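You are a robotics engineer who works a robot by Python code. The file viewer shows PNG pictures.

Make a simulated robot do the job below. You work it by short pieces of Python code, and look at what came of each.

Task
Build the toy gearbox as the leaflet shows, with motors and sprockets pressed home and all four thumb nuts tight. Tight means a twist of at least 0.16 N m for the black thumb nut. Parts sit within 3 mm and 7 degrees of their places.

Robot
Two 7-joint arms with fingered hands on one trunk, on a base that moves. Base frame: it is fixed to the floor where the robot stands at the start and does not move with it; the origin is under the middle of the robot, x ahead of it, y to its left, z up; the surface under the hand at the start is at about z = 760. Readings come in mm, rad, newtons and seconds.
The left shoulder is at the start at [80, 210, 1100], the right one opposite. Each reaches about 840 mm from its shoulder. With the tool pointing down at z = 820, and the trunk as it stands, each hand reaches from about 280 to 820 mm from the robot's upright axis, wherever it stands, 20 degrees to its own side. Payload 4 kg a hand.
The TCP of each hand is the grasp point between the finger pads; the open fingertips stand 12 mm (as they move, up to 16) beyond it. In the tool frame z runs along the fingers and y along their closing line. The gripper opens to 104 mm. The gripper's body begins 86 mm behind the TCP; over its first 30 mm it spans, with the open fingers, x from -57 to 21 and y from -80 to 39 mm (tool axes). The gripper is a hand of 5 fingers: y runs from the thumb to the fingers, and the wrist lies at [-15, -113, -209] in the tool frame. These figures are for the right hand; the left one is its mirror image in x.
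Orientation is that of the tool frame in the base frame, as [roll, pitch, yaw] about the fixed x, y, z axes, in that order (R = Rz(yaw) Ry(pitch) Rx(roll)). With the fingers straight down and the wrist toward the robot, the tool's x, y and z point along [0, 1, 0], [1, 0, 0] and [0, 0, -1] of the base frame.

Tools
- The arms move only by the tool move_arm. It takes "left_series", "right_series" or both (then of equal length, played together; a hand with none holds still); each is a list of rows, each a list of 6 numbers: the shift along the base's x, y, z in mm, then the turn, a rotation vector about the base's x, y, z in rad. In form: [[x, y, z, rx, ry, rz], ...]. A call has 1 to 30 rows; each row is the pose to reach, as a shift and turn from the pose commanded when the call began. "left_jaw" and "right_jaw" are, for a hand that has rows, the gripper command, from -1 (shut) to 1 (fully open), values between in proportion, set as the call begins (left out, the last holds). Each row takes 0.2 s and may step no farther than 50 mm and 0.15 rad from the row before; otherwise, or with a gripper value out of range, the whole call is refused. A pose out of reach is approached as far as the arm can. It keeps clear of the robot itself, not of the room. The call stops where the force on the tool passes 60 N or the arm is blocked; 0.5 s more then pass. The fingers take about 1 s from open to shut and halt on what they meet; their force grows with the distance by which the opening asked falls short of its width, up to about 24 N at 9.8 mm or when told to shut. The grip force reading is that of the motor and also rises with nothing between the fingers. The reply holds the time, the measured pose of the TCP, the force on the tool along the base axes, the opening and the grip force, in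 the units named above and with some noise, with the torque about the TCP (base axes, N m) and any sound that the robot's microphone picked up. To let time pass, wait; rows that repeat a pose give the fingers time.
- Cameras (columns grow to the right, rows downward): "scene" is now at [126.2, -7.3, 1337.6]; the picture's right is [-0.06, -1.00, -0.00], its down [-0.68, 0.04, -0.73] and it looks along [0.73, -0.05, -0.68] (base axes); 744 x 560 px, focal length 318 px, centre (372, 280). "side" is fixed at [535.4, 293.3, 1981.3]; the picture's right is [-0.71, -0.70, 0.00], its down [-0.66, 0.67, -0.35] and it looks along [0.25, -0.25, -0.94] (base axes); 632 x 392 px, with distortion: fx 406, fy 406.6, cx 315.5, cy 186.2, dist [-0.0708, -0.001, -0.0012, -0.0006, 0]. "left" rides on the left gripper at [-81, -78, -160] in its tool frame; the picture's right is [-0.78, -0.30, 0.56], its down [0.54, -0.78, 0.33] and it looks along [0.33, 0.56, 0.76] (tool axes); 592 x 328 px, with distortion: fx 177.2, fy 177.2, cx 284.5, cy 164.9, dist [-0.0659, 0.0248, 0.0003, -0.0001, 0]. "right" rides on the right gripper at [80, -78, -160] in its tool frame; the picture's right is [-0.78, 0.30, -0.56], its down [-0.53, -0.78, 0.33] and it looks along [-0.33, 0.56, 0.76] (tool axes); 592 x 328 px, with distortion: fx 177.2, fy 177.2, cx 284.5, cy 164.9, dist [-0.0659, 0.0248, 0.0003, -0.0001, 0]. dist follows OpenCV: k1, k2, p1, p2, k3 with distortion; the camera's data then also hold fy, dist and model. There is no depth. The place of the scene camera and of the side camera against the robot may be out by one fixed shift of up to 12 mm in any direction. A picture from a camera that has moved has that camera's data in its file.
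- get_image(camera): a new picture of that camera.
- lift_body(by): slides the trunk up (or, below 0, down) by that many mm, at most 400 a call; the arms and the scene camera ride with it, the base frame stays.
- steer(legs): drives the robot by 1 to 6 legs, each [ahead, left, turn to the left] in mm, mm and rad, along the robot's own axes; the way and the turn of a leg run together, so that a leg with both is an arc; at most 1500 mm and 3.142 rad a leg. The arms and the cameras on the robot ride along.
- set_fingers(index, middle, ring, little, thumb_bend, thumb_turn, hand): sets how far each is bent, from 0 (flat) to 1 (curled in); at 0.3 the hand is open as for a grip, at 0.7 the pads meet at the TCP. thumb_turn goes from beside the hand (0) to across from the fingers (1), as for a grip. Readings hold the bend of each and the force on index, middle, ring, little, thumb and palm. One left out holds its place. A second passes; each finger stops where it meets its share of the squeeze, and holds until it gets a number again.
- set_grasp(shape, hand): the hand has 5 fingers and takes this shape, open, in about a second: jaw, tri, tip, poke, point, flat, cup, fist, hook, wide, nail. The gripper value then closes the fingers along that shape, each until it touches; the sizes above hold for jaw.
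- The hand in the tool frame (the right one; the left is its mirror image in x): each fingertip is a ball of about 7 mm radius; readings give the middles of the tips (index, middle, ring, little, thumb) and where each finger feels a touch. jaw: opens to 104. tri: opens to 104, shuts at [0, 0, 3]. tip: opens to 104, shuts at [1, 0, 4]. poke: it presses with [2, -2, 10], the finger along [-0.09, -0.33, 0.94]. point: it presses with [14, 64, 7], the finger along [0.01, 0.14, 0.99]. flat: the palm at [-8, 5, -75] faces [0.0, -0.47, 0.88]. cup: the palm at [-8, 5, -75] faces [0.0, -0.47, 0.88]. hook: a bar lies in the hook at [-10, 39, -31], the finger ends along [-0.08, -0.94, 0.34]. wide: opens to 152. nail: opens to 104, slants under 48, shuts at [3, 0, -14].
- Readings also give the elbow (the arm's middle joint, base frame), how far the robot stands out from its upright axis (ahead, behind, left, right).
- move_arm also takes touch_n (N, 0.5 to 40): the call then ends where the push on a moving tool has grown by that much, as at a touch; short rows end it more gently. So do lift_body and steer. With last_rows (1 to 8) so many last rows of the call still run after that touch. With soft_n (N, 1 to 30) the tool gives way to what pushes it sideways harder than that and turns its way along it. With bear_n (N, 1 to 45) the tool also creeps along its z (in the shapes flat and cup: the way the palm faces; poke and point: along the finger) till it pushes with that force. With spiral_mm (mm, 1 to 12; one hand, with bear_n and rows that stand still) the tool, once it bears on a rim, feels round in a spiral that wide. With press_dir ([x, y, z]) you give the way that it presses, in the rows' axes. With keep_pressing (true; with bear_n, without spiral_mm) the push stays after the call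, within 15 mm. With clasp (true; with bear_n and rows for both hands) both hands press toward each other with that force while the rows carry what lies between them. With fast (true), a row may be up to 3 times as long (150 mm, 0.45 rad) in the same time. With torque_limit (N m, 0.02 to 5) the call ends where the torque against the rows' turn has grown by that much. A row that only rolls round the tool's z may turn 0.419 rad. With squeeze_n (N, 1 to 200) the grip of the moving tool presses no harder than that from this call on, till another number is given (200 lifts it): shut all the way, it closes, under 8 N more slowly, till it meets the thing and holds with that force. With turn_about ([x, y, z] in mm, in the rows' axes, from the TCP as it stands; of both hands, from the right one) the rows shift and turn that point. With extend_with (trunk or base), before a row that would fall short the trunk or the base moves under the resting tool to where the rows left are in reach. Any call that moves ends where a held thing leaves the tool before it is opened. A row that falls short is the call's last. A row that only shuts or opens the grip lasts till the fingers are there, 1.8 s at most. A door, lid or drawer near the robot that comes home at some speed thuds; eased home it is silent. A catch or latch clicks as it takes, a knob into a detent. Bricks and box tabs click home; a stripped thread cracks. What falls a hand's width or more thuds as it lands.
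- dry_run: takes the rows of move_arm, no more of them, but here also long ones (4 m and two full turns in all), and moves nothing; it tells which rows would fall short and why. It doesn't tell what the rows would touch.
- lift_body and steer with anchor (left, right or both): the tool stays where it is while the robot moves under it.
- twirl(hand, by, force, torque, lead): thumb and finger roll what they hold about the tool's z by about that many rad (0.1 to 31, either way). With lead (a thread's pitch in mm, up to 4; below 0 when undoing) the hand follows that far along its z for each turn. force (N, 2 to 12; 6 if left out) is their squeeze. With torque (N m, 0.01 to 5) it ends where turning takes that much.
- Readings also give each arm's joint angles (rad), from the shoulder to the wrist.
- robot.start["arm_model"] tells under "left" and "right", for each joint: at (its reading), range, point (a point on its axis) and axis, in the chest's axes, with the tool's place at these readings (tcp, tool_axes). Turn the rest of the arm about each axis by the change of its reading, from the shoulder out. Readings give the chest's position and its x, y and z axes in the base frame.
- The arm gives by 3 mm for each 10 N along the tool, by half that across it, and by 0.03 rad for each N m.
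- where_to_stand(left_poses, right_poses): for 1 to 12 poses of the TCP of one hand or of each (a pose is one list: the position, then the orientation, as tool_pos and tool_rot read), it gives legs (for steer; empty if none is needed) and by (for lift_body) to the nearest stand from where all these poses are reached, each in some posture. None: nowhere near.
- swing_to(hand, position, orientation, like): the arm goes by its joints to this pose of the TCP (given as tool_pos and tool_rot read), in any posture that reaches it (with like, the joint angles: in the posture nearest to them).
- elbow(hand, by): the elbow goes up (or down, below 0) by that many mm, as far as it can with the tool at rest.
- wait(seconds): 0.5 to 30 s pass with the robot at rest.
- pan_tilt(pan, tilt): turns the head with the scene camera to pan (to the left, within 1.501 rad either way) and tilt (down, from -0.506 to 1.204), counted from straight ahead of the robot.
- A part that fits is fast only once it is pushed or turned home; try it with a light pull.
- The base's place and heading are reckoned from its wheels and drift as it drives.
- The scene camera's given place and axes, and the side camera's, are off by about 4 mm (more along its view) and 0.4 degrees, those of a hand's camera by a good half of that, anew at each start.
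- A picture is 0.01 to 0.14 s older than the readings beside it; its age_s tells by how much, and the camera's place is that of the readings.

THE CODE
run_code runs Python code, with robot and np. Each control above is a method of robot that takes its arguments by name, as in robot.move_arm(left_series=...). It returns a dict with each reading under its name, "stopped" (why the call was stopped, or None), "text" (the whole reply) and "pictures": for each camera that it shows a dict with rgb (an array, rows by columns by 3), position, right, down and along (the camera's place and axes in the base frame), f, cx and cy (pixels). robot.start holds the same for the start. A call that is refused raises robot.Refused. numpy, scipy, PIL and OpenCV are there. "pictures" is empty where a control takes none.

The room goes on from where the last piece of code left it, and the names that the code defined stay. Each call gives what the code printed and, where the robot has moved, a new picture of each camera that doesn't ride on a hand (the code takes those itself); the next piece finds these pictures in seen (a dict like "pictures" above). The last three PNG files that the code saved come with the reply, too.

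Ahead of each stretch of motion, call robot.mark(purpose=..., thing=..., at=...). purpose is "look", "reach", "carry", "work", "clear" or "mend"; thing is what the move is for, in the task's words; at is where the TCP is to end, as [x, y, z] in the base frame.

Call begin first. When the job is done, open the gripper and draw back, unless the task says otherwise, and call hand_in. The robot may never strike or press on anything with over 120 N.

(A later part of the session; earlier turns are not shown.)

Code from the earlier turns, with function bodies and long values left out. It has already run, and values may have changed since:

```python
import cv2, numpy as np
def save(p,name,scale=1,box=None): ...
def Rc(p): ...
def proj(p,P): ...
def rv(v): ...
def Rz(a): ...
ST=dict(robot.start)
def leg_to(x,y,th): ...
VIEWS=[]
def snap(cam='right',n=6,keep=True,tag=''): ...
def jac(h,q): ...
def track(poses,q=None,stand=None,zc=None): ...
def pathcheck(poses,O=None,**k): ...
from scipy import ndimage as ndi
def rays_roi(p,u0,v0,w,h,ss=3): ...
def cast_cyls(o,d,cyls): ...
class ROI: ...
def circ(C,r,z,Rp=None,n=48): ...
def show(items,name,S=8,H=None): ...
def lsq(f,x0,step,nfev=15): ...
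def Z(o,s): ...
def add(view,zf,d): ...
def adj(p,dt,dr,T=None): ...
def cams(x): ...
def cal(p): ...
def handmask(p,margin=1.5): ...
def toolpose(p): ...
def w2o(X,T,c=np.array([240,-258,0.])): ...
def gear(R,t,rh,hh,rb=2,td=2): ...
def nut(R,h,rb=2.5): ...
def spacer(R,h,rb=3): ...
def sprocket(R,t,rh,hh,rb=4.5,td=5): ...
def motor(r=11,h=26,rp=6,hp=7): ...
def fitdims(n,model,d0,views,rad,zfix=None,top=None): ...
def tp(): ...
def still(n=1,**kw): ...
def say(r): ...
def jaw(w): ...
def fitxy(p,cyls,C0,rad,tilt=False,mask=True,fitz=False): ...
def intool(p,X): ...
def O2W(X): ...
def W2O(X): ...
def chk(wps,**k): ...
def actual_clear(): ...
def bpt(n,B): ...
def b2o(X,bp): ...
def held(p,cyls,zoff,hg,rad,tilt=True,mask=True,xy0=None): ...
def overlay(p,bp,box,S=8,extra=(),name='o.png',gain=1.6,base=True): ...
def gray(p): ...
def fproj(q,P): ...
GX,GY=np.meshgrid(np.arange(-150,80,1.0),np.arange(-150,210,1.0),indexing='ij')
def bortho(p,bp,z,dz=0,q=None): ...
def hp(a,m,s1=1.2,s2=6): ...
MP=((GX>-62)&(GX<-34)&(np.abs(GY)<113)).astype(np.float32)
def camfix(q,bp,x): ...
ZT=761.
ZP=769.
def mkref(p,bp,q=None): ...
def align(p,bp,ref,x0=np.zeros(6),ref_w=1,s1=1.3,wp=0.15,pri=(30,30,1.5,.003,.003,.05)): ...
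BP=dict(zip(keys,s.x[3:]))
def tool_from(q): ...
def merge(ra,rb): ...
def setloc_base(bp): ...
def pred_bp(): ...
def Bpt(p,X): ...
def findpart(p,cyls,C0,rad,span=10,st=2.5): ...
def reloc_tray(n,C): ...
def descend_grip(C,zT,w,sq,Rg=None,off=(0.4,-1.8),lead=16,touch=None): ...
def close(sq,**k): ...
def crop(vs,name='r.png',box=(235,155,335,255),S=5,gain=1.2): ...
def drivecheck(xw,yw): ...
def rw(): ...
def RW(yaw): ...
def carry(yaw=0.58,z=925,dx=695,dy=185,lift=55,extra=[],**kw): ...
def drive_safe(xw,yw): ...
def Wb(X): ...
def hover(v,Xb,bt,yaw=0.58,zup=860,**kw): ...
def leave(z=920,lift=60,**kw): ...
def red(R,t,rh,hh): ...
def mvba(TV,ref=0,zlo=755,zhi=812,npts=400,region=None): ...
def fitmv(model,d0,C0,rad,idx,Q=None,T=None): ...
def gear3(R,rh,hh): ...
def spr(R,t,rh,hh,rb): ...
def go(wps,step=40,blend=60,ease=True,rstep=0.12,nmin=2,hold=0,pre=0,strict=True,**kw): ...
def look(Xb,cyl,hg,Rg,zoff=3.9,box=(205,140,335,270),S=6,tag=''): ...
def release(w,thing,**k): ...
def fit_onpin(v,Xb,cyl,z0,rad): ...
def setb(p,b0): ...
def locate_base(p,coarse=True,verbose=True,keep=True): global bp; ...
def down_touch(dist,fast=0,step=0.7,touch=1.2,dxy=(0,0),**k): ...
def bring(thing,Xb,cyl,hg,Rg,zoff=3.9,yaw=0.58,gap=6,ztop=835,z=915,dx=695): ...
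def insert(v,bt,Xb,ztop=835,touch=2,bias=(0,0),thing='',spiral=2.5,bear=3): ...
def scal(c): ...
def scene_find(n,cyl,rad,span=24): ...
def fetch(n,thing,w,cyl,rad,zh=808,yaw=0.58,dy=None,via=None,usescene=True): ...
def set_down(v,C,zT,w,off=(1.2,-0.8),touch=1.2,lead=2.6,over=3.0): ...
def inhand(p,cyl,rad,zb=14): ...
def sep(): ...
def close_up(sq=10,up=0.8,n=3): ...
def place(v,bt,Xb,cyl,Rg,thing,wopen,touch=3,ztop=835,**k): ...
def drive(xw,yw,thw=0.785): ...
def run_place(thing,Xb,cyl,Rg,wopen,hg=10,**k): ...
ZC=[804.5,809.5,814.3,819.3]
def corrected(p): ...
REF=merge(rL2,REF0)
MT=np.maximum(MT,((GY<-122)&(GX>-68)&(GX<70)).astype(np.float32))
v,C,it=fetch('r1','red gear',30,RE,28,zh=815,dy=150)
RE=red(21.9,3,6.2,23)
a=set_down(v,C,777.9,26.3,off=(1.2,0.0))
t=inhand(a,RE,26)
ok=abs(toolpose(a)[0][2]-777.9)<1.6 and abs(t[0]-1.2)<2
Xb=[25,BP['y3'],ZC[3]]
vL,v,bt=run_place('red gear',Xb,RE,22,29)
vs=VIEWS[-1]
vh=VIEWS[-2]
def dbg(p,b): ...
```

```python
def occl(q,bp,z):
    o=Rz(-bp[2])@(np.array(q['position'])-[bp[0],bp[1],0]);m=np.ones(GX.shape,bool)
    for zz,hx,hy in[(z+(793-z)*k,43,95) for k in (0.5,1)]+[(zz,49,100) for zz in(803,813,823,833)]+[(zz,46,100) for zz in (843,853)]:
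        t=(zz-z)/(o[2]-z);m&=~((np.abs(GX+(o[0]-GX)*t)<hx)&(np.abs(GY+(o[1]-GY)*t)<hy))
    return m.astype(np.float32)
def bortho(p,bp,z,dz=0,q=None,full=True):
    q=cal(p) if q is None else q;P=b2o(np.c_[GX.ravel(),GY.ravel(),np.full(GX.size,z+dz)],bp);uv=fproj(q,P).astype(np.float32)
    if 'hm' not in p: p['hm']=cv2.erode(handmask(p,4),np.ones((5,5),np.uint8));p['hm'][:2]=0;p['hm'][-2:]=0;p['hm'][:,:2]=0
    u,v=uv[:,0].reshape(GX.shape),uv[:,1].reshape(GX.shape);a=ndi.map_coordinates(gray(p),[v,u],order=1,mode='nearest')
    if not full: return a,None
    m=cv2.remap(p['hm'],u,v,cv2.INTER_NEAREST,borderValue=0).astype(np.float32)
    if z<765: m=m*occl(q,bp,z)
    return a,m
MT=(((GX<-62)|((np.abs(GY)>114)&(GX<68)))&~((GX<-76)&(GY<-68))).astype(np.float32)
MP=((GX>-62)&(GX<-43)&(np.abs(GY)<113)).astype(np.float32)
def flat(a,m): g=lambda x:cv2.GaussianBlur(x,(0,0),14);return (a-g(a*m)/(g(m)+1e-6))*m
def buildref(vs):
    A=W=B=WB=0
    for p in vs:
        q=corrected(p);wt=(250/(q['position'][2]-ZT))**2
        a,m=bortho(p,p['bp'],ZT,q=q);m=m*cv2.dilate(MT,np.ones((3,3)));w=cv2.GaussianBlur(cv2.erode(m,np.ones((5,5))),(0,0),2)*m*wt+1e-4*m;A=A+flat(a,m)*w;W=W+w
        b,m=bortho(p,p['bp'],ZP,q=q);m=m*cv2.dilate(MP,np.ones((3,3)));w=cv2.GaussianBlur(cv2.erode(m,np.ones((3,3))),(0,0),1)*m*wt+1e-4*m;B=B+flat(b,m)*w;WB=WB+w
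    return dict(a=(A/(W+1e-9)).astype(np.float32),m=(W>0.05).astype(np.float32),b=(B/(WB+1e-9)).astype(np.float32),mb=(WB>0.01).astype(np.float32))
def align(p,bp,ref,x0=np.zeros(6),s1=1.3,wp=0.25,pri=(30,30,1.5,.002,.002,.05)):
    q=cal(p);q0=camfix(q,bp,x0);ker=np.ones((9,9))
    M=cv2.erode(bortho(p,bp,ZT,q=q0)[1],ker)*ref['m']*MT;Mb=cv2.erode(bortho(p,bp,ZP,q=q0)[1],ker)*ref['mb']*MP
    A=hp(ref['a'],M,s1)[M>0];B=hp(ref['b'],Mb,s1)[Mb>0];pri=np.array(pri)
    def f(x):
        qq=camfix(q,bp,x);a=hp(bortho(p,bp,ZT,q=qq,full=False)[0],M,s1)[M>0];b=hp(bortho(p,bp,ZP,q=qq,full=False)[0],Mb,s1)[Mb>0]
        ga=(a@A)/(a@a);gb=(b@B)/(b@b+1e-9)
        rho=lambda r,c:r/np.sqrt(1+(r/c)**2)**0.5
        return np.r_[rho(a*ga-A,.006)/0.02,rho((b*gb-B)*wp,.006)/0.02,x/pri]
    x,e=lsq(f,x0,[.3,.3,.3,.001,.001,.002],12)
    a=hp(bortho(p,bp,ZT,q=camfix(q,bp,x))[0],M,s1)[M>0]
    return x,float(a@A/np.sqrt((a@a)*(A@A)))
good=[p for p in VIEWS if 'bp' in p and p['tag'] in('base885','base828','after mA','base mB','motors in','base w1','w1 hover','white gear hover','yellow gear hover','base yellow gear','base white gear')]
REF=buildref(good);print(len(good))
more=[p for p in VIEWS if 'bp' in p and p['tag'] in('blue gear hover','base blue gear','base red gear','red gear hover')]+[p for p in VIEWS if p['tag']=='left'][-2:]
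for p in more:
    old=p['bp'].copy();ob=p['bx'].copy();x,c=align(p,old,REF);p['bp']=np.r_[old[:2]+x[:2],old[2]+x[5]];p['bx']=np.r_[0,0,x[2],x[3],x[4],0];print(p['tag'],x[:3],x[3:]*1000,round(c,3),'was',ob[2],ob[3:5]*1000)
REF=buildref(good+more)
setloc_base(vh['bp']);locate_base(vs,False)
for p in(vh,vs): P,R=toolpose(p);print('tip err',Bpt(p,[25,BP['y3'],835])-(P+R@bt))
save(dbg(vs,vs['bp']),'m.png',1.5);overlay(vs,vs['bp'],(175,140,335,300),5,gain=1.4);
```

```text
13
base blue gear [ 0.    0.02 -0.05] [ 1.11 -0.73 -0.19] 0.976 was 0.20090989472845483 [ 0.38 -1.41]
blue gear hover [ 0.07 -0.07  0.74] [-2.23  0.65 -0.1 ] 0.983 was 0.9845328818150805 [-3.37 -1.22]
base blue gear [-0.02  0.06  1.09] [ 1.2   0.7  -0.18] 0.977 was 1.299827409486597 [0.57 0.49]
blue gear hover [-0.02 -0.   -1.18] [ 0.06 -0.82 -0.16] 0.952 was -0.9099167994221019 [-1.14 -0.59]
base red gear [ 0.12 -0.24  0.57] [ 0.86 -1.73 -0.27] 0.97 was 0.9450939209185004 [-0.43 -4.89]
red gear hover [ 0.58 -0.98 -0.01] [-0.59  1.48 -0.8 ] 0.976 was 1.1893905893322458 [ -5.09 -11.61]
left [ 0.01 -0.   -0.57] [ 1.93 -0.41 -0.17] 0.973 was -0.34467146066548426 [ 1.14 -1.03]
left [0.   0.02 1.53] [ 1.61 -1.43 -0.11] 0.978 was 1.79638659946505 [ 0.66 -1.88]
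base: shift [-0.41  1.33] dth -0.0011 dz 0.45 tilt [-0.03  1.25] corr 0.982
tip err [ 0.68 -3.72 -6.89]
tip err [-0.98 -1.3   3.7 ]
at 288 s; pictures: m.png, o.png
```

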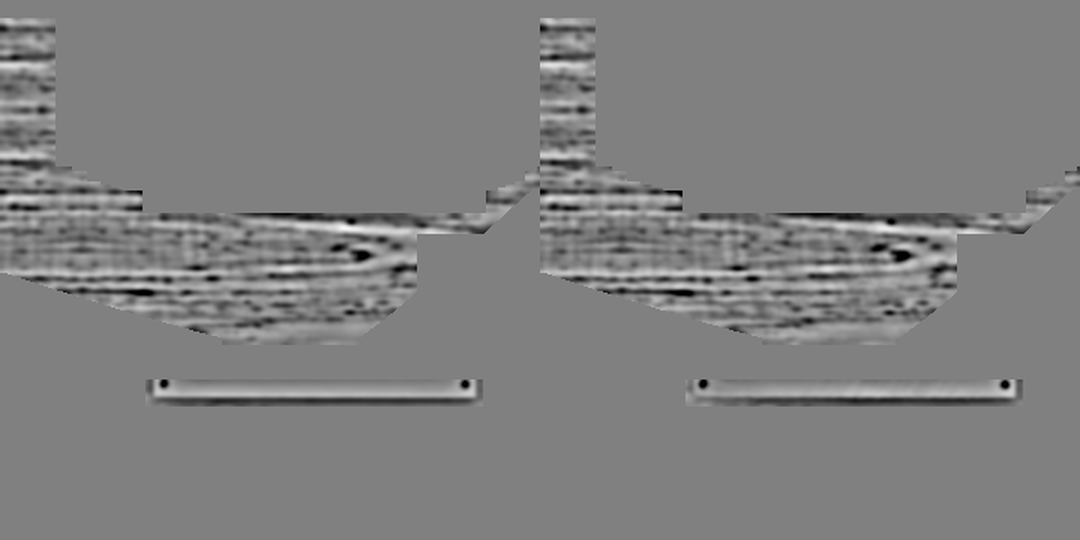

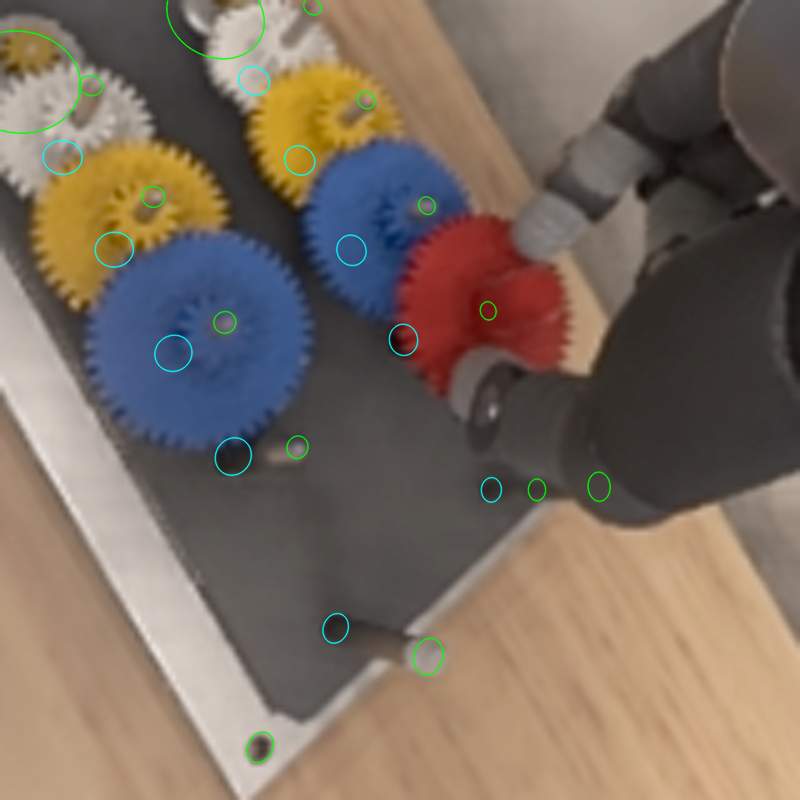

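```python
Xb=[25,BP['y3'],ZC[3]];bt,ax,it=held(vs,RE,3.9,10,26,tilt=False);P,R=toolpose(vs);print(Bpt(vs,Xb)-(P+R@bt))
down_touch(16,step=1.4,touch=3)
def finish(bt,Xb,cyl,Rg,thing,wopen,**k):
    v=snap(n=6,tag='seated');locate_base(v,False);se=Bpt(v,Xb)-(toolpose(v)[0]+toolpose(v)[1]@bt);print('seat err',se)
    if se[2]<-2.2: overlay(v,v['bp'],(205,140,335,270),6,gain=1.5);print('NOT SEATED');return None
    vr,vL=release(wopen,thing,**k)
    it=fit_onpin(vL,Xb,cyl,Xb[2],Rg+4);uv=proj(cal(vL),Bpt(vL,[0,0,805]))[0].astype(int);u0=max(0,uv[0]-75);v0=min(max(0,uv[1]-80),328-160)
    overlay(vL,vL['bp'],(u0,v0,u0+150,v0+160),5,gain=1.3);return vL
vL=finish(bt,Xb,RE,22,'red gear',29)
```

```text
held: grip pt tool [ 3.21 -3.35  3.91] tips mid [ 0.15 -1.75  3.75] bottom tool [ 3.17 -3.35 13.91] axis world [0.0, 0.0] rms 8.7
[  0.63  -0.29 -11.97]
t=290.3 P=[945.29 488.39 835.17] tilt=[-0.003, 0.002] yaw=0.613 F=[0.4, -1.1, 0.8] Tq=[0.0, -0.01, 0.01] w=21.0 ff=[8.1, 0.0, 0.1, 0.1, 8.9, 0.0] el=[724.6, 189.7, 1196.4] q=[0.74, 1.23, -1.99, 0.82, 1.13, -0.46, 0.7] STOP:stopped in row 11 (right hand): the force on the tool changed by as much as was asked; the commanded pose now lies on the row's line, as far along as the tool got stopped in row 11 (right hand): the force on the tool changed by as much as was asked; the commanded pose now lies on the row's line, as far along as the tool got
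base: shift [ 0.55 -1.11] dth 0.0027 dz 1.44 tilt [-0.92  1.13] corr 0.983
seat err [ 0.99 -0.34 -0.53]
t=291.6 P=[945.5  488.55 835.23] tilt=[-0.002, 0.002] yaw=0.613 F=[-0.1, -1.2, 0.0] Tq=[0.0, -0.02, 0.03] w=30.0 ff=[0.1, 0.0, 0.0, 0.0, 0.0, 0.0] el=[724.6, 189.7, 1196.4] q=[0.74, 1.23, -1.99, 0.82, 1.13, -0.46, 0.7]  
t=293.1 P=[920.48 482.96 922.05] tilt=[0.005, -0.002] yaw=0.609 F=[0.7, 0.0, -0.1] Tq=[0.04, 0.04, 0.0] w=30.0 ff=[0.0, 0.0, 0.0, 0.0, 0.1, 0.1] el=[735.2, 146.3, 1251.3] q=[0.88, 1.42, -1.96, 1.18, 1.04, -0.65, 0.87]  
{'up': 174, 'fore': 120, 'wr': 103, 'hand': 120, 'cam': 91}
base: shift [-0.21  0.92] dth -0.0024 dz 1.19 tilt [-0.43 -2.7 ] corr 0.977
on pin z [819.9] 10.1
at 293 s; pictures: scene, side, o.png
```

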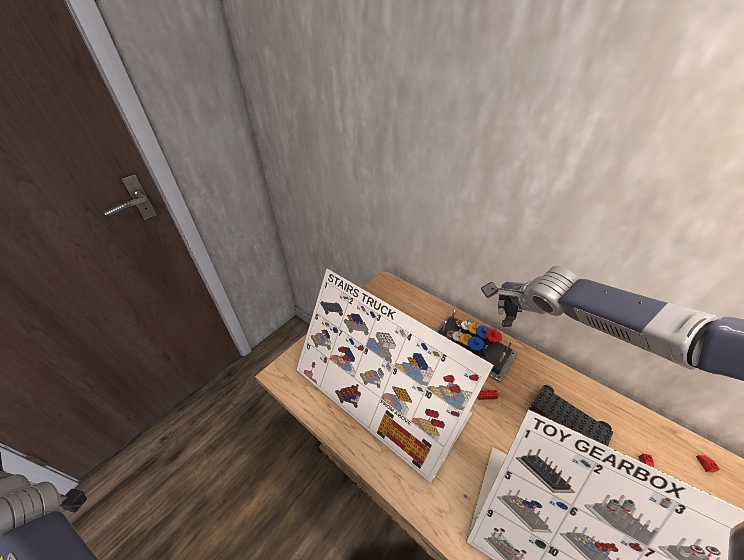

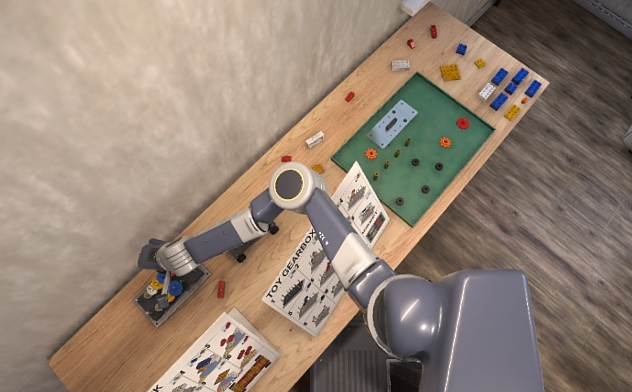

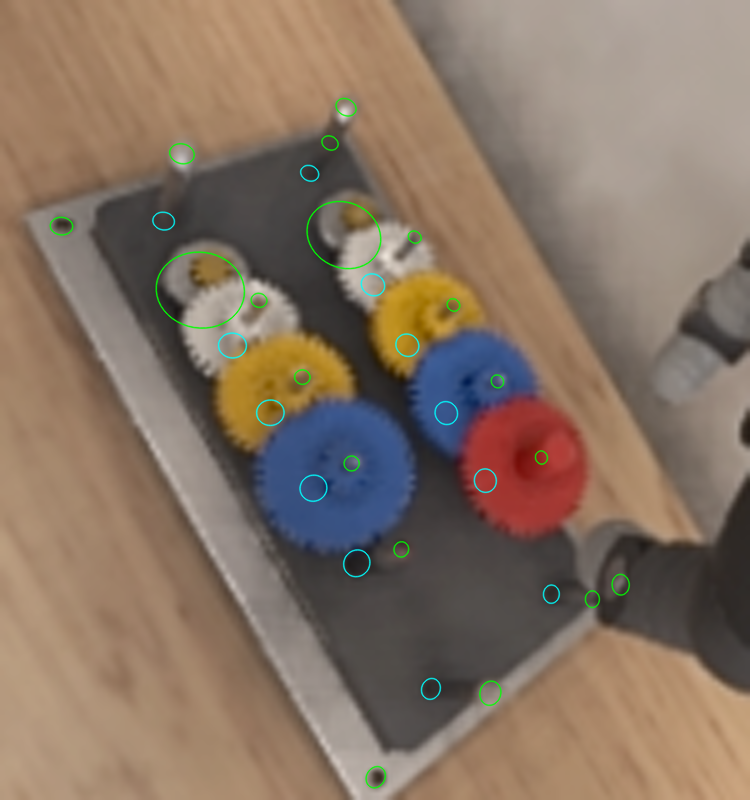

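```python
ZC[3]=819.7
v,C,it=fetch('r2','red gear',30,RE,28,zh=815)
a=set_down(v,C,777.9,26.3,off=(1.2,0.0));t=inhand(a,RE,26)
ok=abs(toolpose(a)[0][2]-777.9)<1.6 and abs(t[0]-1.2)<2
if ok: b=close_up(10,0.3,2);inhand(b,RE,26);crop([a,b])
else: crop([a])
```

```text
drive clearance (np.float64(57.17721572744914), 'cam')
leg [-676.74 -675.55    0.  ] world [ 234.73 -684.76] 0.798 None
t=298.6 P=[ 935.98 -468.27  920.66] tilt=[0.005, -0.004] yaw=0.625 F=[-0.1, -1.1, -0.5] Tq=[-0.01, 0.03, 0.01] w=30.0 ff=[0.1, 0.0, 0.0, 0.0, 0.1, 0.0] el=[757.4, -800.6, 1251.5] q=[0.88, 1.42, -1.96, 1.18, 1.04, -0.65, 0.87]  
scene: shift [1.66 4.12] 6.5
minclear 377 cam row 0/10; end q [ 1.1   0.97 -2.32  1.82  0.01 -1.12  1.68] elbow [ 700.36 -848.91 1132.11]
t=301.3 P=[ 659.99 -517.51  813.98] tilt=[-0.002, -0.002] yaw=0.608 F=[-0.2, -0.1, -0.4] Tq=[0.0, 0.0, 0.01] w=30.0 ff=[0.0, 0.0, 0.1, 0.0, 0.0, 0.1] el=[704.7, -843.7, 1130.1] q=[1.07, 0.97, -2.31, 1.82, 0.02, -1.14, 1.69]  
hand: [ 661.6  -520.06  763.7 ] vs expected [-0.21 -0.5 ] 6.3
t=304.8 P=[ 664.65 -520.97  779.83] tilt=[-0.001, -0.004] yaw=0.608 F=[0.8, -0.7, 0.1] Tq=[0.02, -0.01, -0.02] w=26.6 ff=[0.0, 0.0, 0.0, 0.0, 0.0, 0.0] el=[693.9, -839.1, 1118.9] q=[1.08, 0.92, -2.36, 1.7, -0.05, -1.06, 1.74] STOP:stopped in row 14 (right hand): the force on the tool changed by as much as was asked; the commanded pose now lies on the row's line, as far along as the tool got stopped in row 14 (right hand): the force on the tool changed by as much as was asked; the commanded pose now lies on the row's line, as far along as the tool got
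[-0.1, 20.4, 3.4] [0.9, -20.3, 3.5]
part in tool [ 3.08 -1.42 14.  ] 6.2
at 305 s; pictures: scene, side, r.png
```

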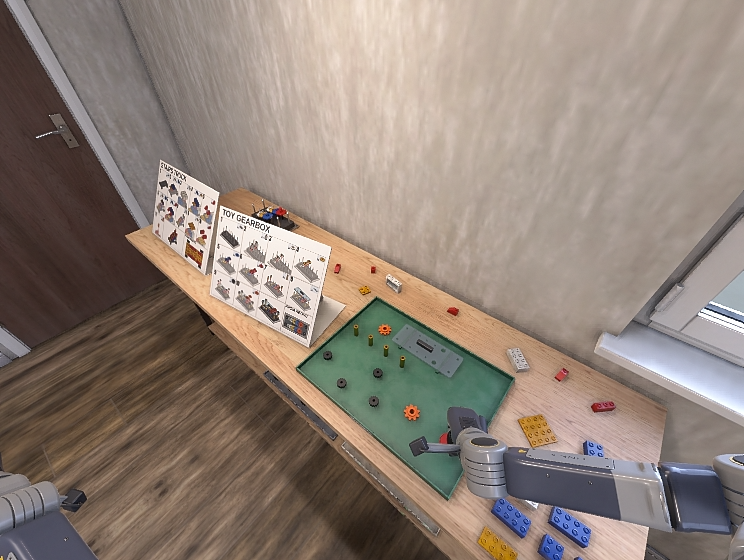

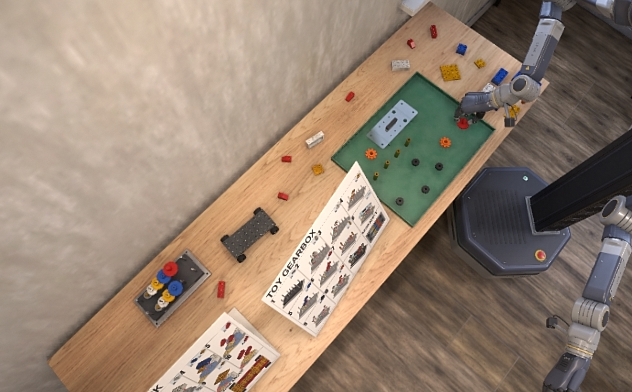

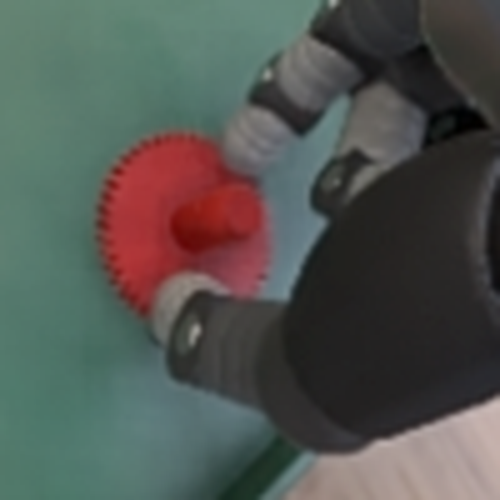

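```python
b=close_up(10,0.2,2);inhand(b,RE,26);crop([a,b])
```

```text
t=306.1 P=[ 664.69 -520.95  779.85] tilt=[-0.001, -0.004] yaw=0.608 F=[-0.2, 0.1, 0.1] Tq=[-0.01, -0.02, 0.0] w=21.8 ff=[8.0, 0.0, 0.1, 0.0, 8.0, 0.0] el=[693.9, -839.1, 1118.9] q=[1.08, 0.92, -2.36, 1.7, -0.05, -1.06, 1.74]  
[-0.3, 19.3, 4.4] [-1.7, -19.5, 2.9] sep 38.8
part in tool [ 3.1  -1.47 14.  ] 7.3
at 306 s; pictures: scene, side, r.png
```

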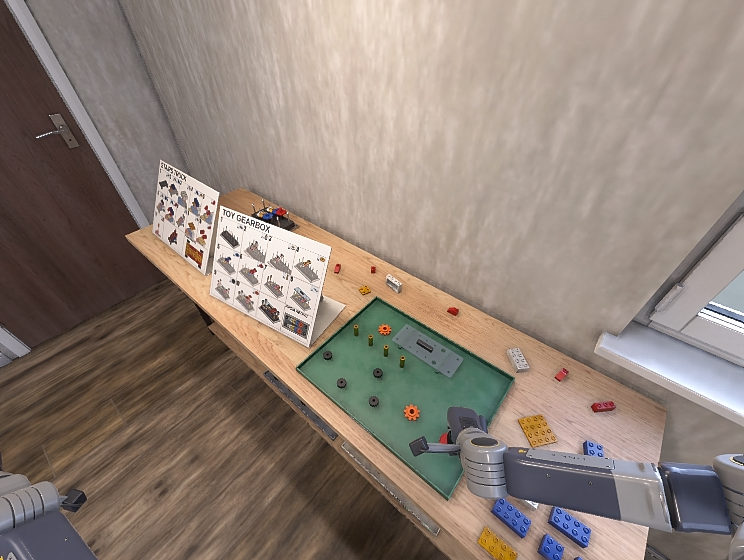

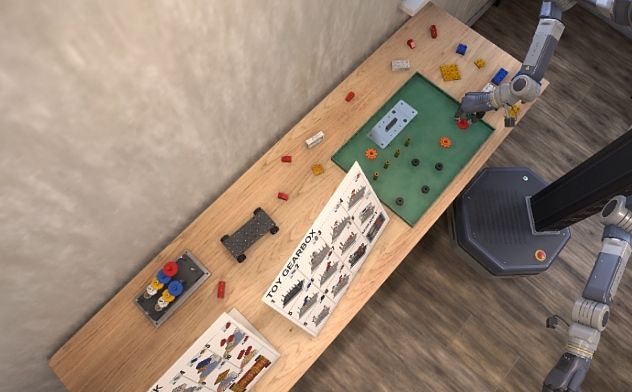

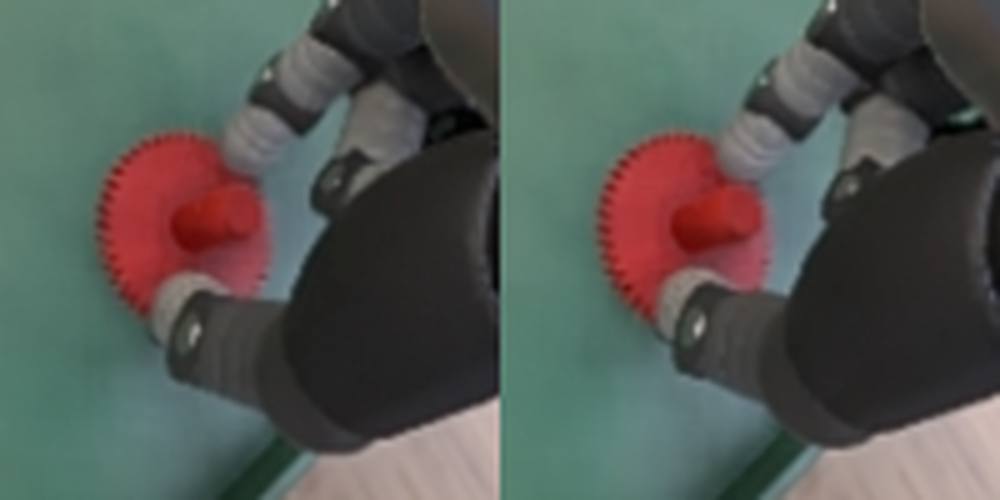

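```python
def place(v,bt,Xb,cyl,Rg,thing,wopen,touch=3,ztop=835,**k):
    e=insert(v,bt,Xb,thing=thing,touch=touch,ztop=ztop);print(actual_clear())
    if e<-3.5 and e>-(ztop-Xb[2])+3: down_touch(-e+4,step=1.4,touch=3)
    return finish(bt,Xb,cyl,Rg,thing,wopen,**k)
Xb=[-25,BP['y3'],ZC[3]];v,bt=bring('red gear',Xb,RE,10,22)
P,R=toolpose(v);err=Bpt(v,[Xb[0],Xb[1],835])-(P+R@bt);import shutil;shutil.copy('o.png','h.png')
if np.abs(err[:2]).max()<3.5: vL=place(v,bt,Xb,RE,22,'red gear',28)
```

```text
minclear 384 cam row 9/11; end q [ 0.89  1.44 -2.03  1.16  1.09 -0.59  0.89] elbow [ 755.12 -802.44 1261.83]
t=309.1 P=[ 937.85 -478.85  913.44] tilt=[0.003, 0.005] yaw=0.610 F=[-0.7, 0.1, 0.4] Tq=[-0.01, 0.02, 0.02] w=21.5 ff=[7.4, 0.0, 0.0, 0.1, 7.4, 0.1] el=[753.6, -807.6, 1257.5] q=[0.9, 1.43, -2.01, 1.19, 1.04, -0.6, 0.92]  
[0.2, 18.3, 3.7] [-1.7, -19.5, 2.9]
drive clearance (np.float64(47.843617401770075), 'cam')
leg [700.61 676.82   0.  ] world [247.11 278.05] 0.805 None
t=314.0 P=[926.38 499.98 913.07] tilt=[0.005, 0.004] yaw=0.623 F=[-0.5, 0.5, 0.8] Tq=[-0.01, -0.01, 0.03] w=21.5 ff=[7.4, 0.1, 0.0, 0.0, 7.4, 0.0] el=[747.9, 164.4, 1256.2] q=[0.9, 1.43, -2.01, 1.19, 1.03, -0.6, 0.92]  
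base: shift [-9.18  0.44] dth 0.0073 dz -0.15 tilt [1.73 0.9 ] corr 0.984
held: grip pt tool [ 5.91 -2.82  3.89] tips mid [-0.75 -0.6   3.3 ] bottom tool [ 5.91 -2.88 13.89] axis world [0.0, 0.0] rms 7.5
minclear 51 wr row 4/5; end q [ 0.93  1.29 -2.06  1.22  0.77 -0.58  1.11] elbow [ 737.97  160.19 1217.25]
t=315.9 P=[889.01 486.04 856.48] tilt=[0.003, 0.004] yaw=0.616 F=[-0.1, 0.4, -0.1] Tq=[0.01, -0.02, 0.02] w=21.5 ff=[7.4, 0.0, 0.0, 0.1, 7.3, 0.0] el=[738.7, 154.4, 1217.9] q=[0.94, 1.29, -2.05, 1.24, 0.74, -0.6, 1.13]  
{'up': 140, 'fore': 68, 'wr': 51, 'hand': 71, 'cam': 54}
base: shift [-0.3  -0.35] dth 0.0013 dz -0.34 tilt [ 0.7  -1.33] corr 0.958
held: grip pt tool [1.46 2.68 3.92] tips mid [-0.75 -0.6   3.3 ] bottom tool [ 1.45  2.63 13.92] axis world [0.0, 0.0] rms 8.7
target - part [-6.65  1.63 -7.98]
at 316 s; pictures: scene, side, o.png, h.png
```

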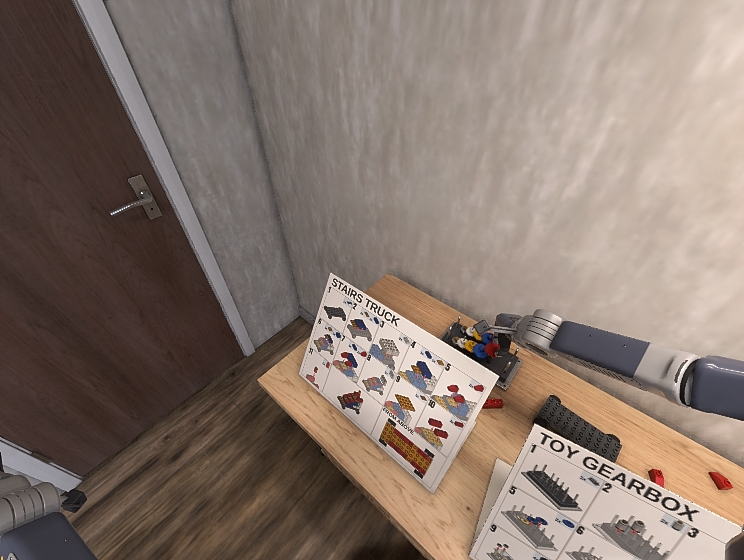

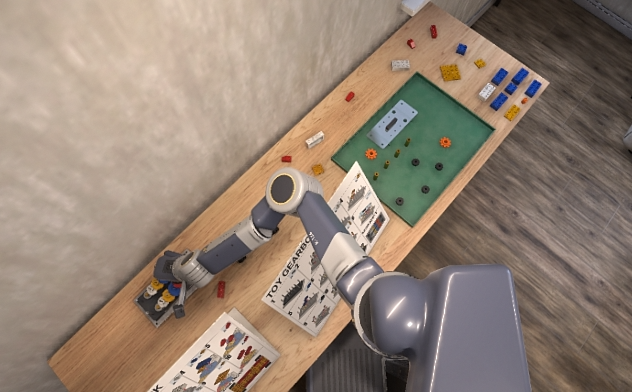

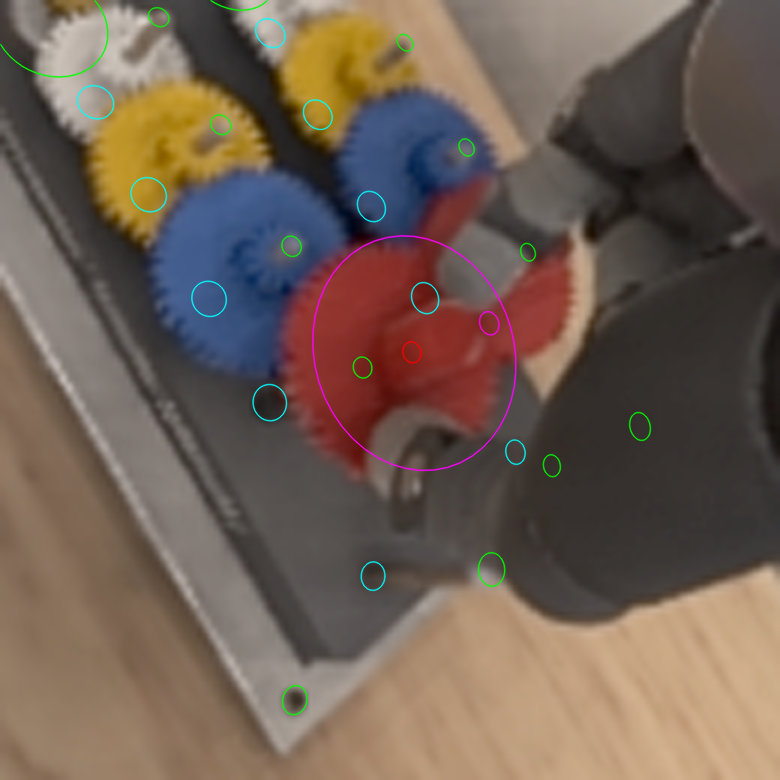

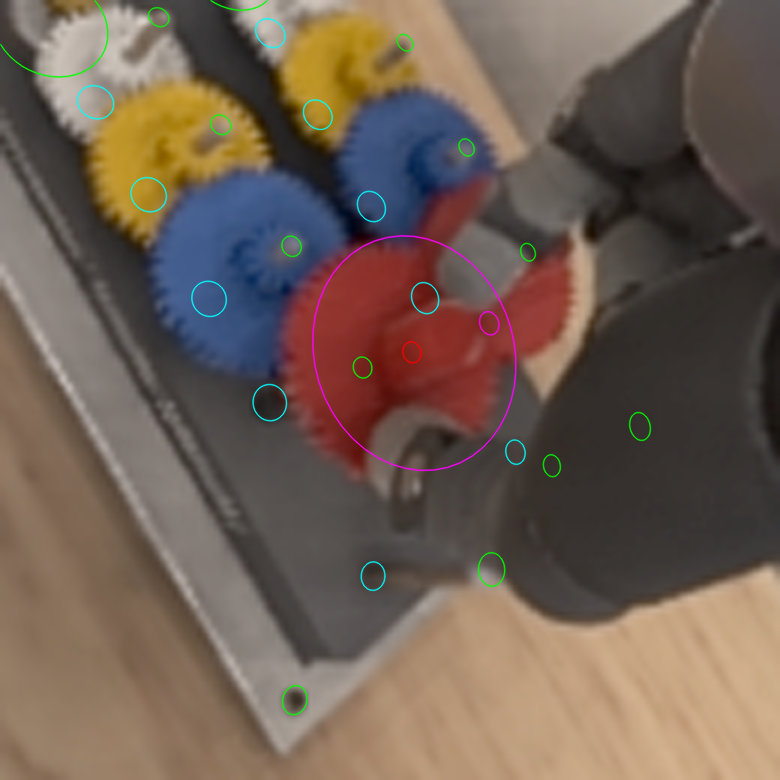

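```python
vc=VIEWS[-2];print(vc['tag']);crop([b,vc,v],box=(240,165,310,235),S=7,gain=1.4)
items=[]
for p in(b,vc):
    for tl in(False,True): bt_,ax,it=held(p,RE,11,3,27,tilt=tl,xy0=np.array([4,-2]));items.append(it);print('  axis in tool',ax)
show(items,'f.png',H=260)
```

```text
base red gear
held: grip pt tool [ 3.25 -1.51 11.  ] tips mid [ 4 -2] bottom tool [ 3.26 -1.5  14.  ] axis world [0.0, 0.0] rms 7.6
  axis in tool [-0. -0. -1.]
held: grip pt tool [ 3.26 -1.47 11.  ] tips mid [ 4 -2] bottom tool [ 3.3  -1.39 14.  ] axis world [-0.016, -0.022] rms 7.6
  axis in tool [-0.01 -0.03 -1.  ]
held: grip pt tool [ 6.   -3.21 10.99] tips mid [ 4 -2] bottom tool [ 6.   -3.23 13.99] axis world [0.0, 0.0] rms 9.0
  axis in tool [ 0.    0.01 -1.  ]
held: grip pt tool [ 6.16 -3.08 10.99] tips mid [ 4 -2] bottom tool [ 6.05 -2.77 13.98] axis world [-0.111, -0.033] rms 8.6
  axis in tool [ 0.04 -0.1  -0.99]
at 316 s; pictures: r.png, f.png
```

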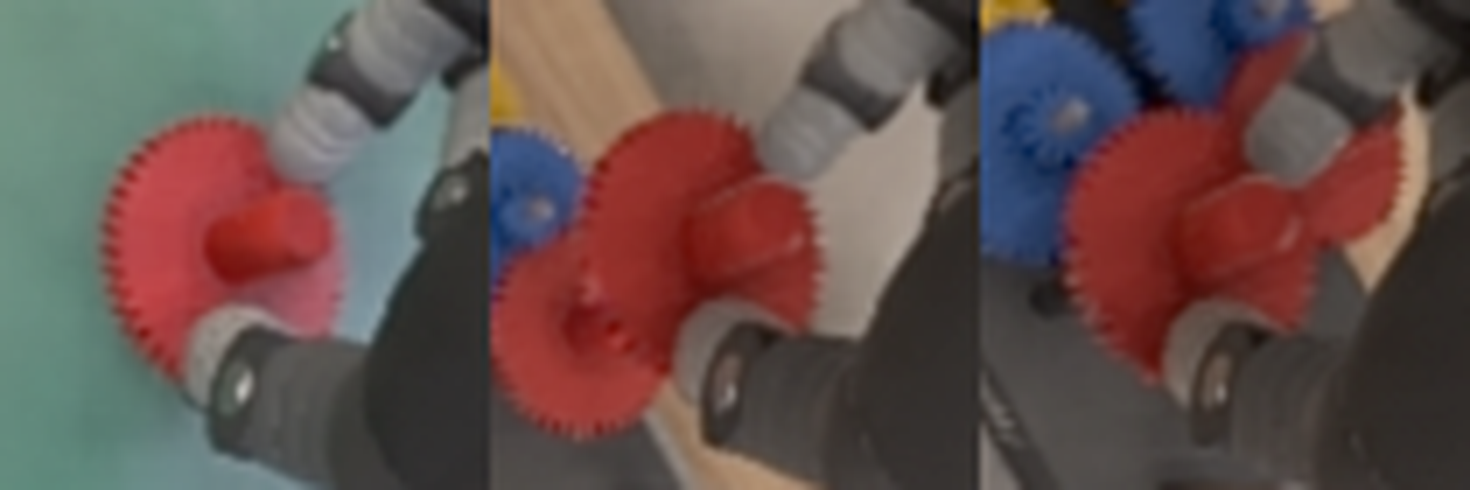

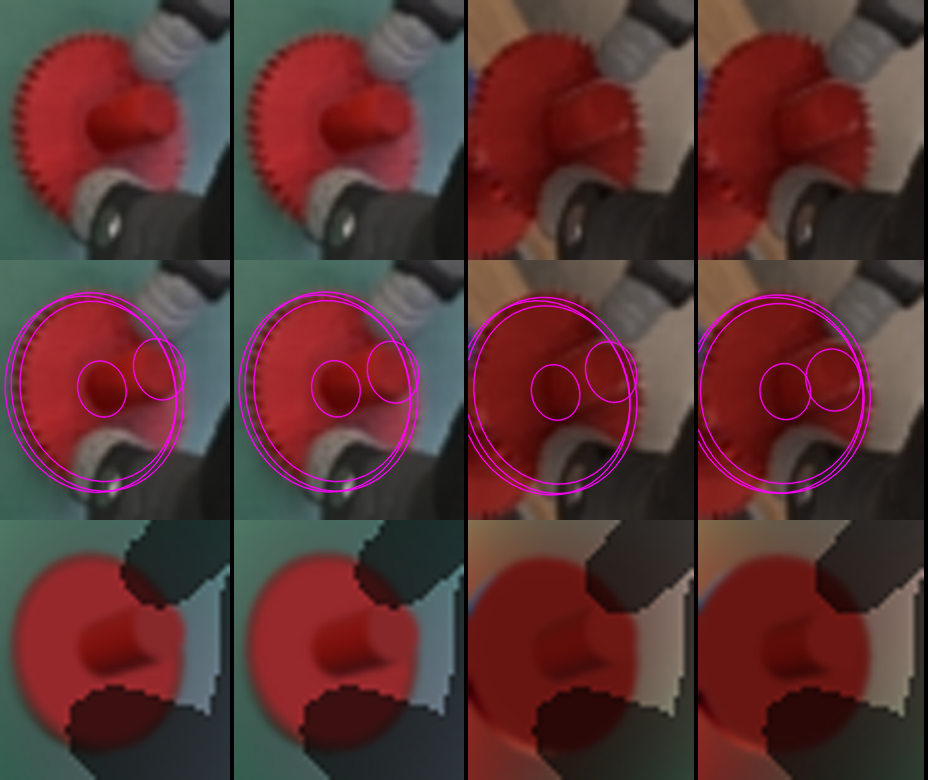

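```python
def base_cyls(level):
    c=[];L=100
    for sx in(1,-1):
        c+=[(25*sx,59.1,12,791,800.5,[],L),(25*sx,59.1,6.3,800.5,808.5,[],L+10)]
        for i,(R_,LL) in enumerate(((16,20),(20,30),(22,40),(22,50))):
            if (sx,i) in level: c+=[(25*sx,BP['y%d'%i],R_-.7,ZC[i],ZC[i]+3,[],L+LL),(25*sx,BP['y%d'%i],6.5,ZC[i]+3,ZC[i]+(26 if i==3 else 13),[],L+LL)]
    return c
PLACED={(s,i) for s in(1,-1) for i in range(4)}-{(-1,3)}
def bglabels(roi,p,extra=()):
    q=corrected(p);o=Rz(-p['bp'][2])@(q['position']-np.r_[p['bp'][:2],0]);d=roi.dc@Rc(q)@Rz(p['bp'][2])
    t,lab,_,_=cast_cyls(o,d,base_cyls(PLACED)+list(extra));lab=lab//10
    for z,hx,hy,L in((791,41,93,1),(780,41,93,1),(770,41,93,1),(770,55,106.5,2),(761,100,400,3)):
        X=o+d*((z-o[2])/d[:,2])[:,None];lab[(lab==0)&(np.abs(X[:,0])<hx)&(np.abs(X[:,1])<hy)]=L
    roi.bgl=[(lab==L) for L in np.unique(lab)]
def resid(s,cyls,C,Rp=None,ret=False,bgord=2):
    o=np.array(s.p['position'])-C;d=s.dc@Rc(s.p)
    if Rp is not None: o=Rp.T@o;d=d@Rp
    t,lab,cs,sn=cast_cyls(o,d,cyls);cols=[];bg=s.down((lab==0).astype(np.float32))
    X,Y=np.meshgrid(np.linspace(-1,1,s.w),np.linspace(-1,1,s.h))
    if hasattr(s,'bgl'): cols+=[s.down(((lab==0)&b).astype(np.float32)) for b in s.bgl]+[bg*X,bg*Y]
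    else: cols+=[bg,bg*X,bg*Y]+([bg*X*X,bg*Y*Y,bg*X*Y] if bgord>1 else [])
    for L in np.unique(lab):
        if L==0: continue
        m=(lab==L).astype(np.float32);cols.append(s.down(m))
        if L%10==0: cols+=[s.down(m*sn),s.down(m*sn*sn)]
    A=np.stack([c.ravel() for c in cols],1).astype(float);w=s.w_.ravel()[:,None];y=s.img.reshape(-1,3)
    Aw=A*w;co=np.linalg.solve(Aw.T@Aw+1e-3*np.eye(A.shape[1]),Aw.T@(y*w));syn=A@co
    if ret: return syn.reshape(s.h,s.w,3)
    return ((syn-y)*w).ravel()
ROI.resid=resid
def held(p,cyls,zoff,hg,rad,tilt=True,mask=True,xy0=None,t0=(0,0),extra=()):
    P,R=toolpose(p);mid=(p['tips'][0]+p['tips'][4])/2;x0=mid[:2]+[1.7,-0.8] if xy0 is None else xy0;G=P+R@np.array([x0[0],x0[1],zoff])
    q=cal(p);roi=ROI(q,G+[0,0,max(c[4] for c in cyls)/2-hg]*np.array([1,1,0.6]),rad,mask=handmask(p,1.0) if mask is True else mask)
    if 'bp' in p: bglabels(roi,p,extra)
    def mk(x):
        Rp=rv([x[2],x[3],0]) if tilt else rv([t0[0],t0[1],0]);return np.r_[x[:2],G[2]]-Rp@[0,0,hg],Rp
    f=lambda x:roi.resid(cyls,*mk(x))
    x,e=lsq(f,[G[0],G[1],t0[0],t0[1]][:4 if tilt else 2],[.3,.3,.015,.015][:4 if tilt else 2],25);C,Rp=mk(x)
    g=intool(p,np.r_[x[:2],G[2]]);print('held: grip pt tool',g,'tips mid',mid,'bottom tool',intool(p,C),'axis tool',R.T@Rp[:,2],'rms',round(e,1))
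    return intool(p,C),R.T@Rp[:,2],(roi,cyls,C,Rp)
items=[]
for p in(vc,v):
    for tl in(False,True): bt,ax,it=held(p,RE,11.3,3,29,tilt=tl,xy0=np.array([5,-2]));items.append(it)
show(items,'f.png',H=260);P,R=toolpose(v);print(Bpt(v,[Xb[0],Xb[1],835])-(P+R@bt))
```

```text
held: grip pt tool [ 5.67 -2.32 11.3 ] tips mid [-0.75 -0.6   3.3 ] bottom tool [ 5.67 -2.33 14.3 ] axis tool [ 0.    0.01 -1.  ] rms 8.8
held: grip pt tool [ 5.85 -2.49 11.3 ] tips mid [-0.75 -0.6   3.3 ] bottom tool [ 5.75 -2.16 14.28] axis tool [ 0.03 -0.11 -0.99] rms 8.5
held: grip pt tool [ 6.18 -2.13 11.3 ] tips mid [-0.75 -0.6   3.3 ] bottom tool [ 6.18 -2.15 14.3 ] axis tool [ 0.    0.01 -1.  ] rms 8.1
held: grip pt tool [ 5.77 -1.61 11.3 ] tips mid [-0.75 -0.6   3.3 ] bottom tool [ 5.52 -1.21 14.27] axis tool [ 0.08 -0.13 -0.99] rms 7.9
[-1.17  0.51 -7.62]
at 316 s; pictures: f.png
```

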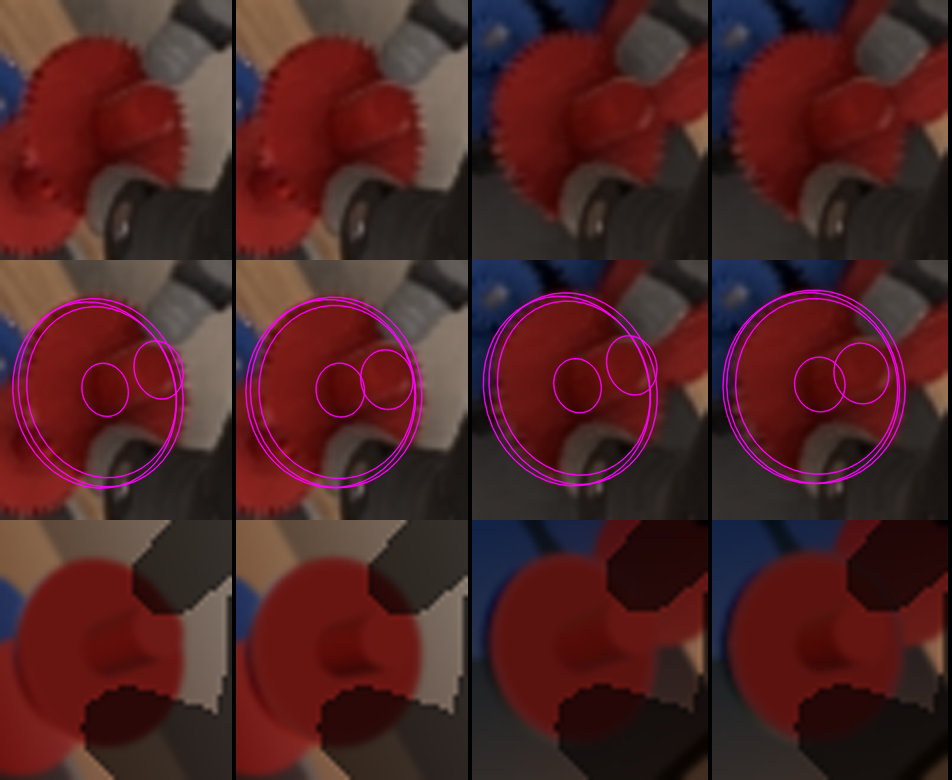

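```python
bt=np.array([5.6,-1.6,14.4]);ax=np.array([0.055,-0.085,-1]);ax/=np.linalg.norm(ax)
P,R=toolpose(v);aw=R@ax;Rn=rv(np.cross(aw,[0,0,1]))@R;T=Bpt(v,[Xb[0],Xb[1],839])-Rn@bt
say(go([(T,Rn)],step=6,rstep=0.04,ease=False));print(actual_clear(),ST['right_fingertips'])
v=snap(n=12,tag='red2 hover2');locate_base(v,False)
items=[]
for tl in(False,True): bt,ax,it=held(v,RE,11.4,3,29,tilt=tl,xy0=np.array([5.6,-2]));items.append(it);P,R=toolpose(v);print(Bpt(v,[Xb[0],Xb[1],835])-(P+R@bt),R@ax)
show(items,'f.png',H=280)
```

```text
t=316.8 P=[889.69 487.1  851.15] tilt=[-0.102, -0.006] yaw=0.616 F=[0.0, 0.6, 0.1] Tq=[0.02, -0.04, -0.02] w=21.5 ff=[7.4, 0.1, 0.0, 0.1, 7.4, 0.0] el=[741.1, 165.6, 1227.3] q=[0.9, 1.32, -2.06, 1.15, 1.05, -0.56, 0.91]  
{'up': 149, 'fore': 90, 'wr': 73, 'hand': 93, 'cam': 73} [[0.2, 18.3, 3.7], [-8.2, -2.3, -59.0], [-25.3, -4.3, -66.9], [-36.3, -4.0, -69.7], [-1.7, -19.5, 2.9]]
base: shift [-0.02  0.57] dth -0.0017 dz -0.72 tilt [ 1.51 -1.56] corr 0.941
held: grip pt tool [ 5.78 -1.7  11.38] tips mid [-0.75 -0.6   3.3 ] bottom tool [ 5.61 -1.44 14.37] axis tool [ 0.05 -0.09 -0.99] rms 7.8
[-0.22  0.24 -3.09] [-0. -0.  1.]
held: grip pt tool [ 5.83 -1.53 11.37] tips mid [-0.75 -0.6   3.3 ] bottom tool [ 5.57 -1.25 14.35] axis tool [ 0.09 -0.09 -0.99] rms 7.8
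[-0.41  0.17 -3.09] [-0.02  0.02  1.  ]
at 317 s; pictures: scene, side, f.png
```

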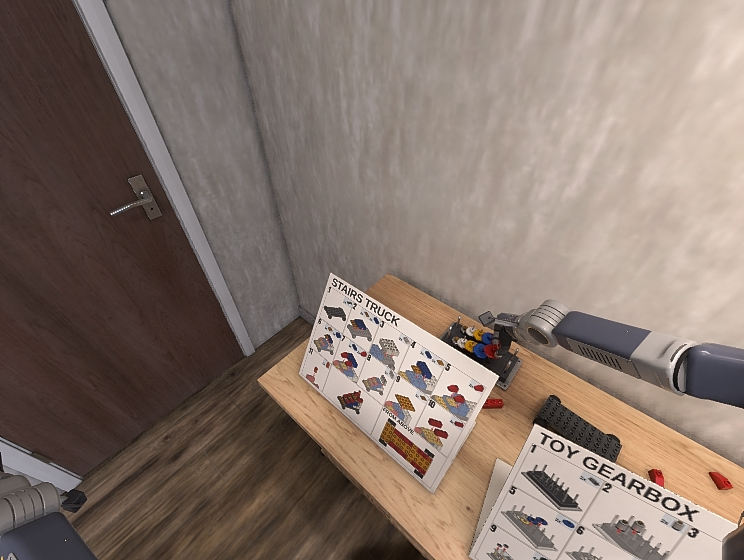

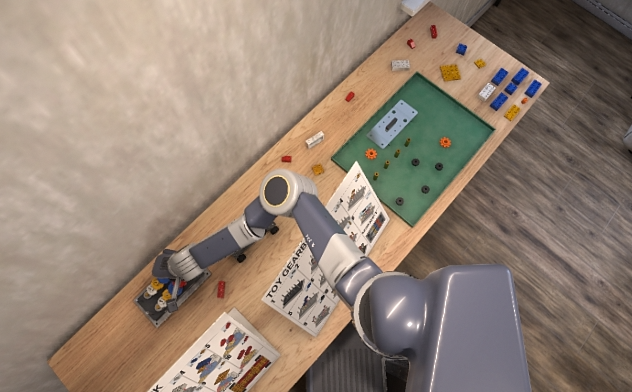

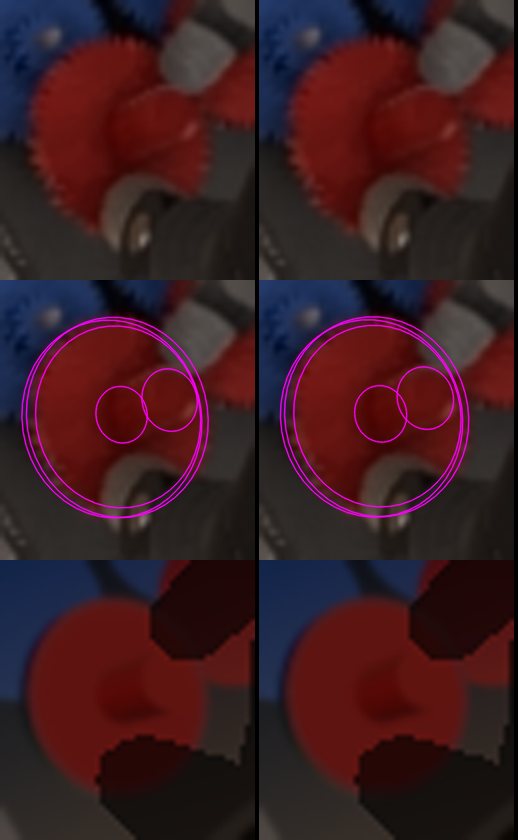

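```python
import inspect
P,R=toolpose(v);print(P, tp()[0], Bpt(v,[Xb[0],Xb[1],835])-(P+R@bt))
e=insert(v,bt,Xb,thing='red gear',touch=3,spiral=0)
print(e)
v2=snap(n=8,tag='red2 in');locate_base(v2,False)
print('seat err',Bpt(v2,Xb)-(toolpose(v2)[0]+toolpose(v2)[1]@bt))
overlay(v2,v2['bp'],(205,140,335,270),6,gain=1.5)
```

```text
[889.69 487.09 851.14] [889.69 487.1  851.15] [-0.41  0.17 -3.09]
t=319.7 P=[890.97 486.47 837.71] tilt=[-0.101, -0.008] yaw=0.614 F=[0.2, -1.3, -1.1] Tq=[-0.06, 0.01, 0.03] w=20.6 ff=[7.6, 0.1, 0.1, 0.0, 8.3, 0.0] el=[740.1, 169.5, 1216.4] q=[0.88, 1.29, -2.08, 1.11, 1.04, -0.53, 0.92] STOP:stopped in row 12 (right hand): the force on the tool changed by as much as was asked; the commanded pose now lies on the row's line, as far along as the tool got stopped in row 12 (right hand): the force on the tool changed by as much as was asked; the commanded pose now lies on the row's line, as far along as the tool got
depth below tip 10.3 of 15.299999999999955
-4.965406931745633
base: shift [ 1.24 -0.89] dth -0.0007 dz 0.39 tilt [ 0.34 -0.65] corr 0.935
seat err [-0.45 -0.04 -3.77]
at 320 s; pictures: scene, side, o.png
```

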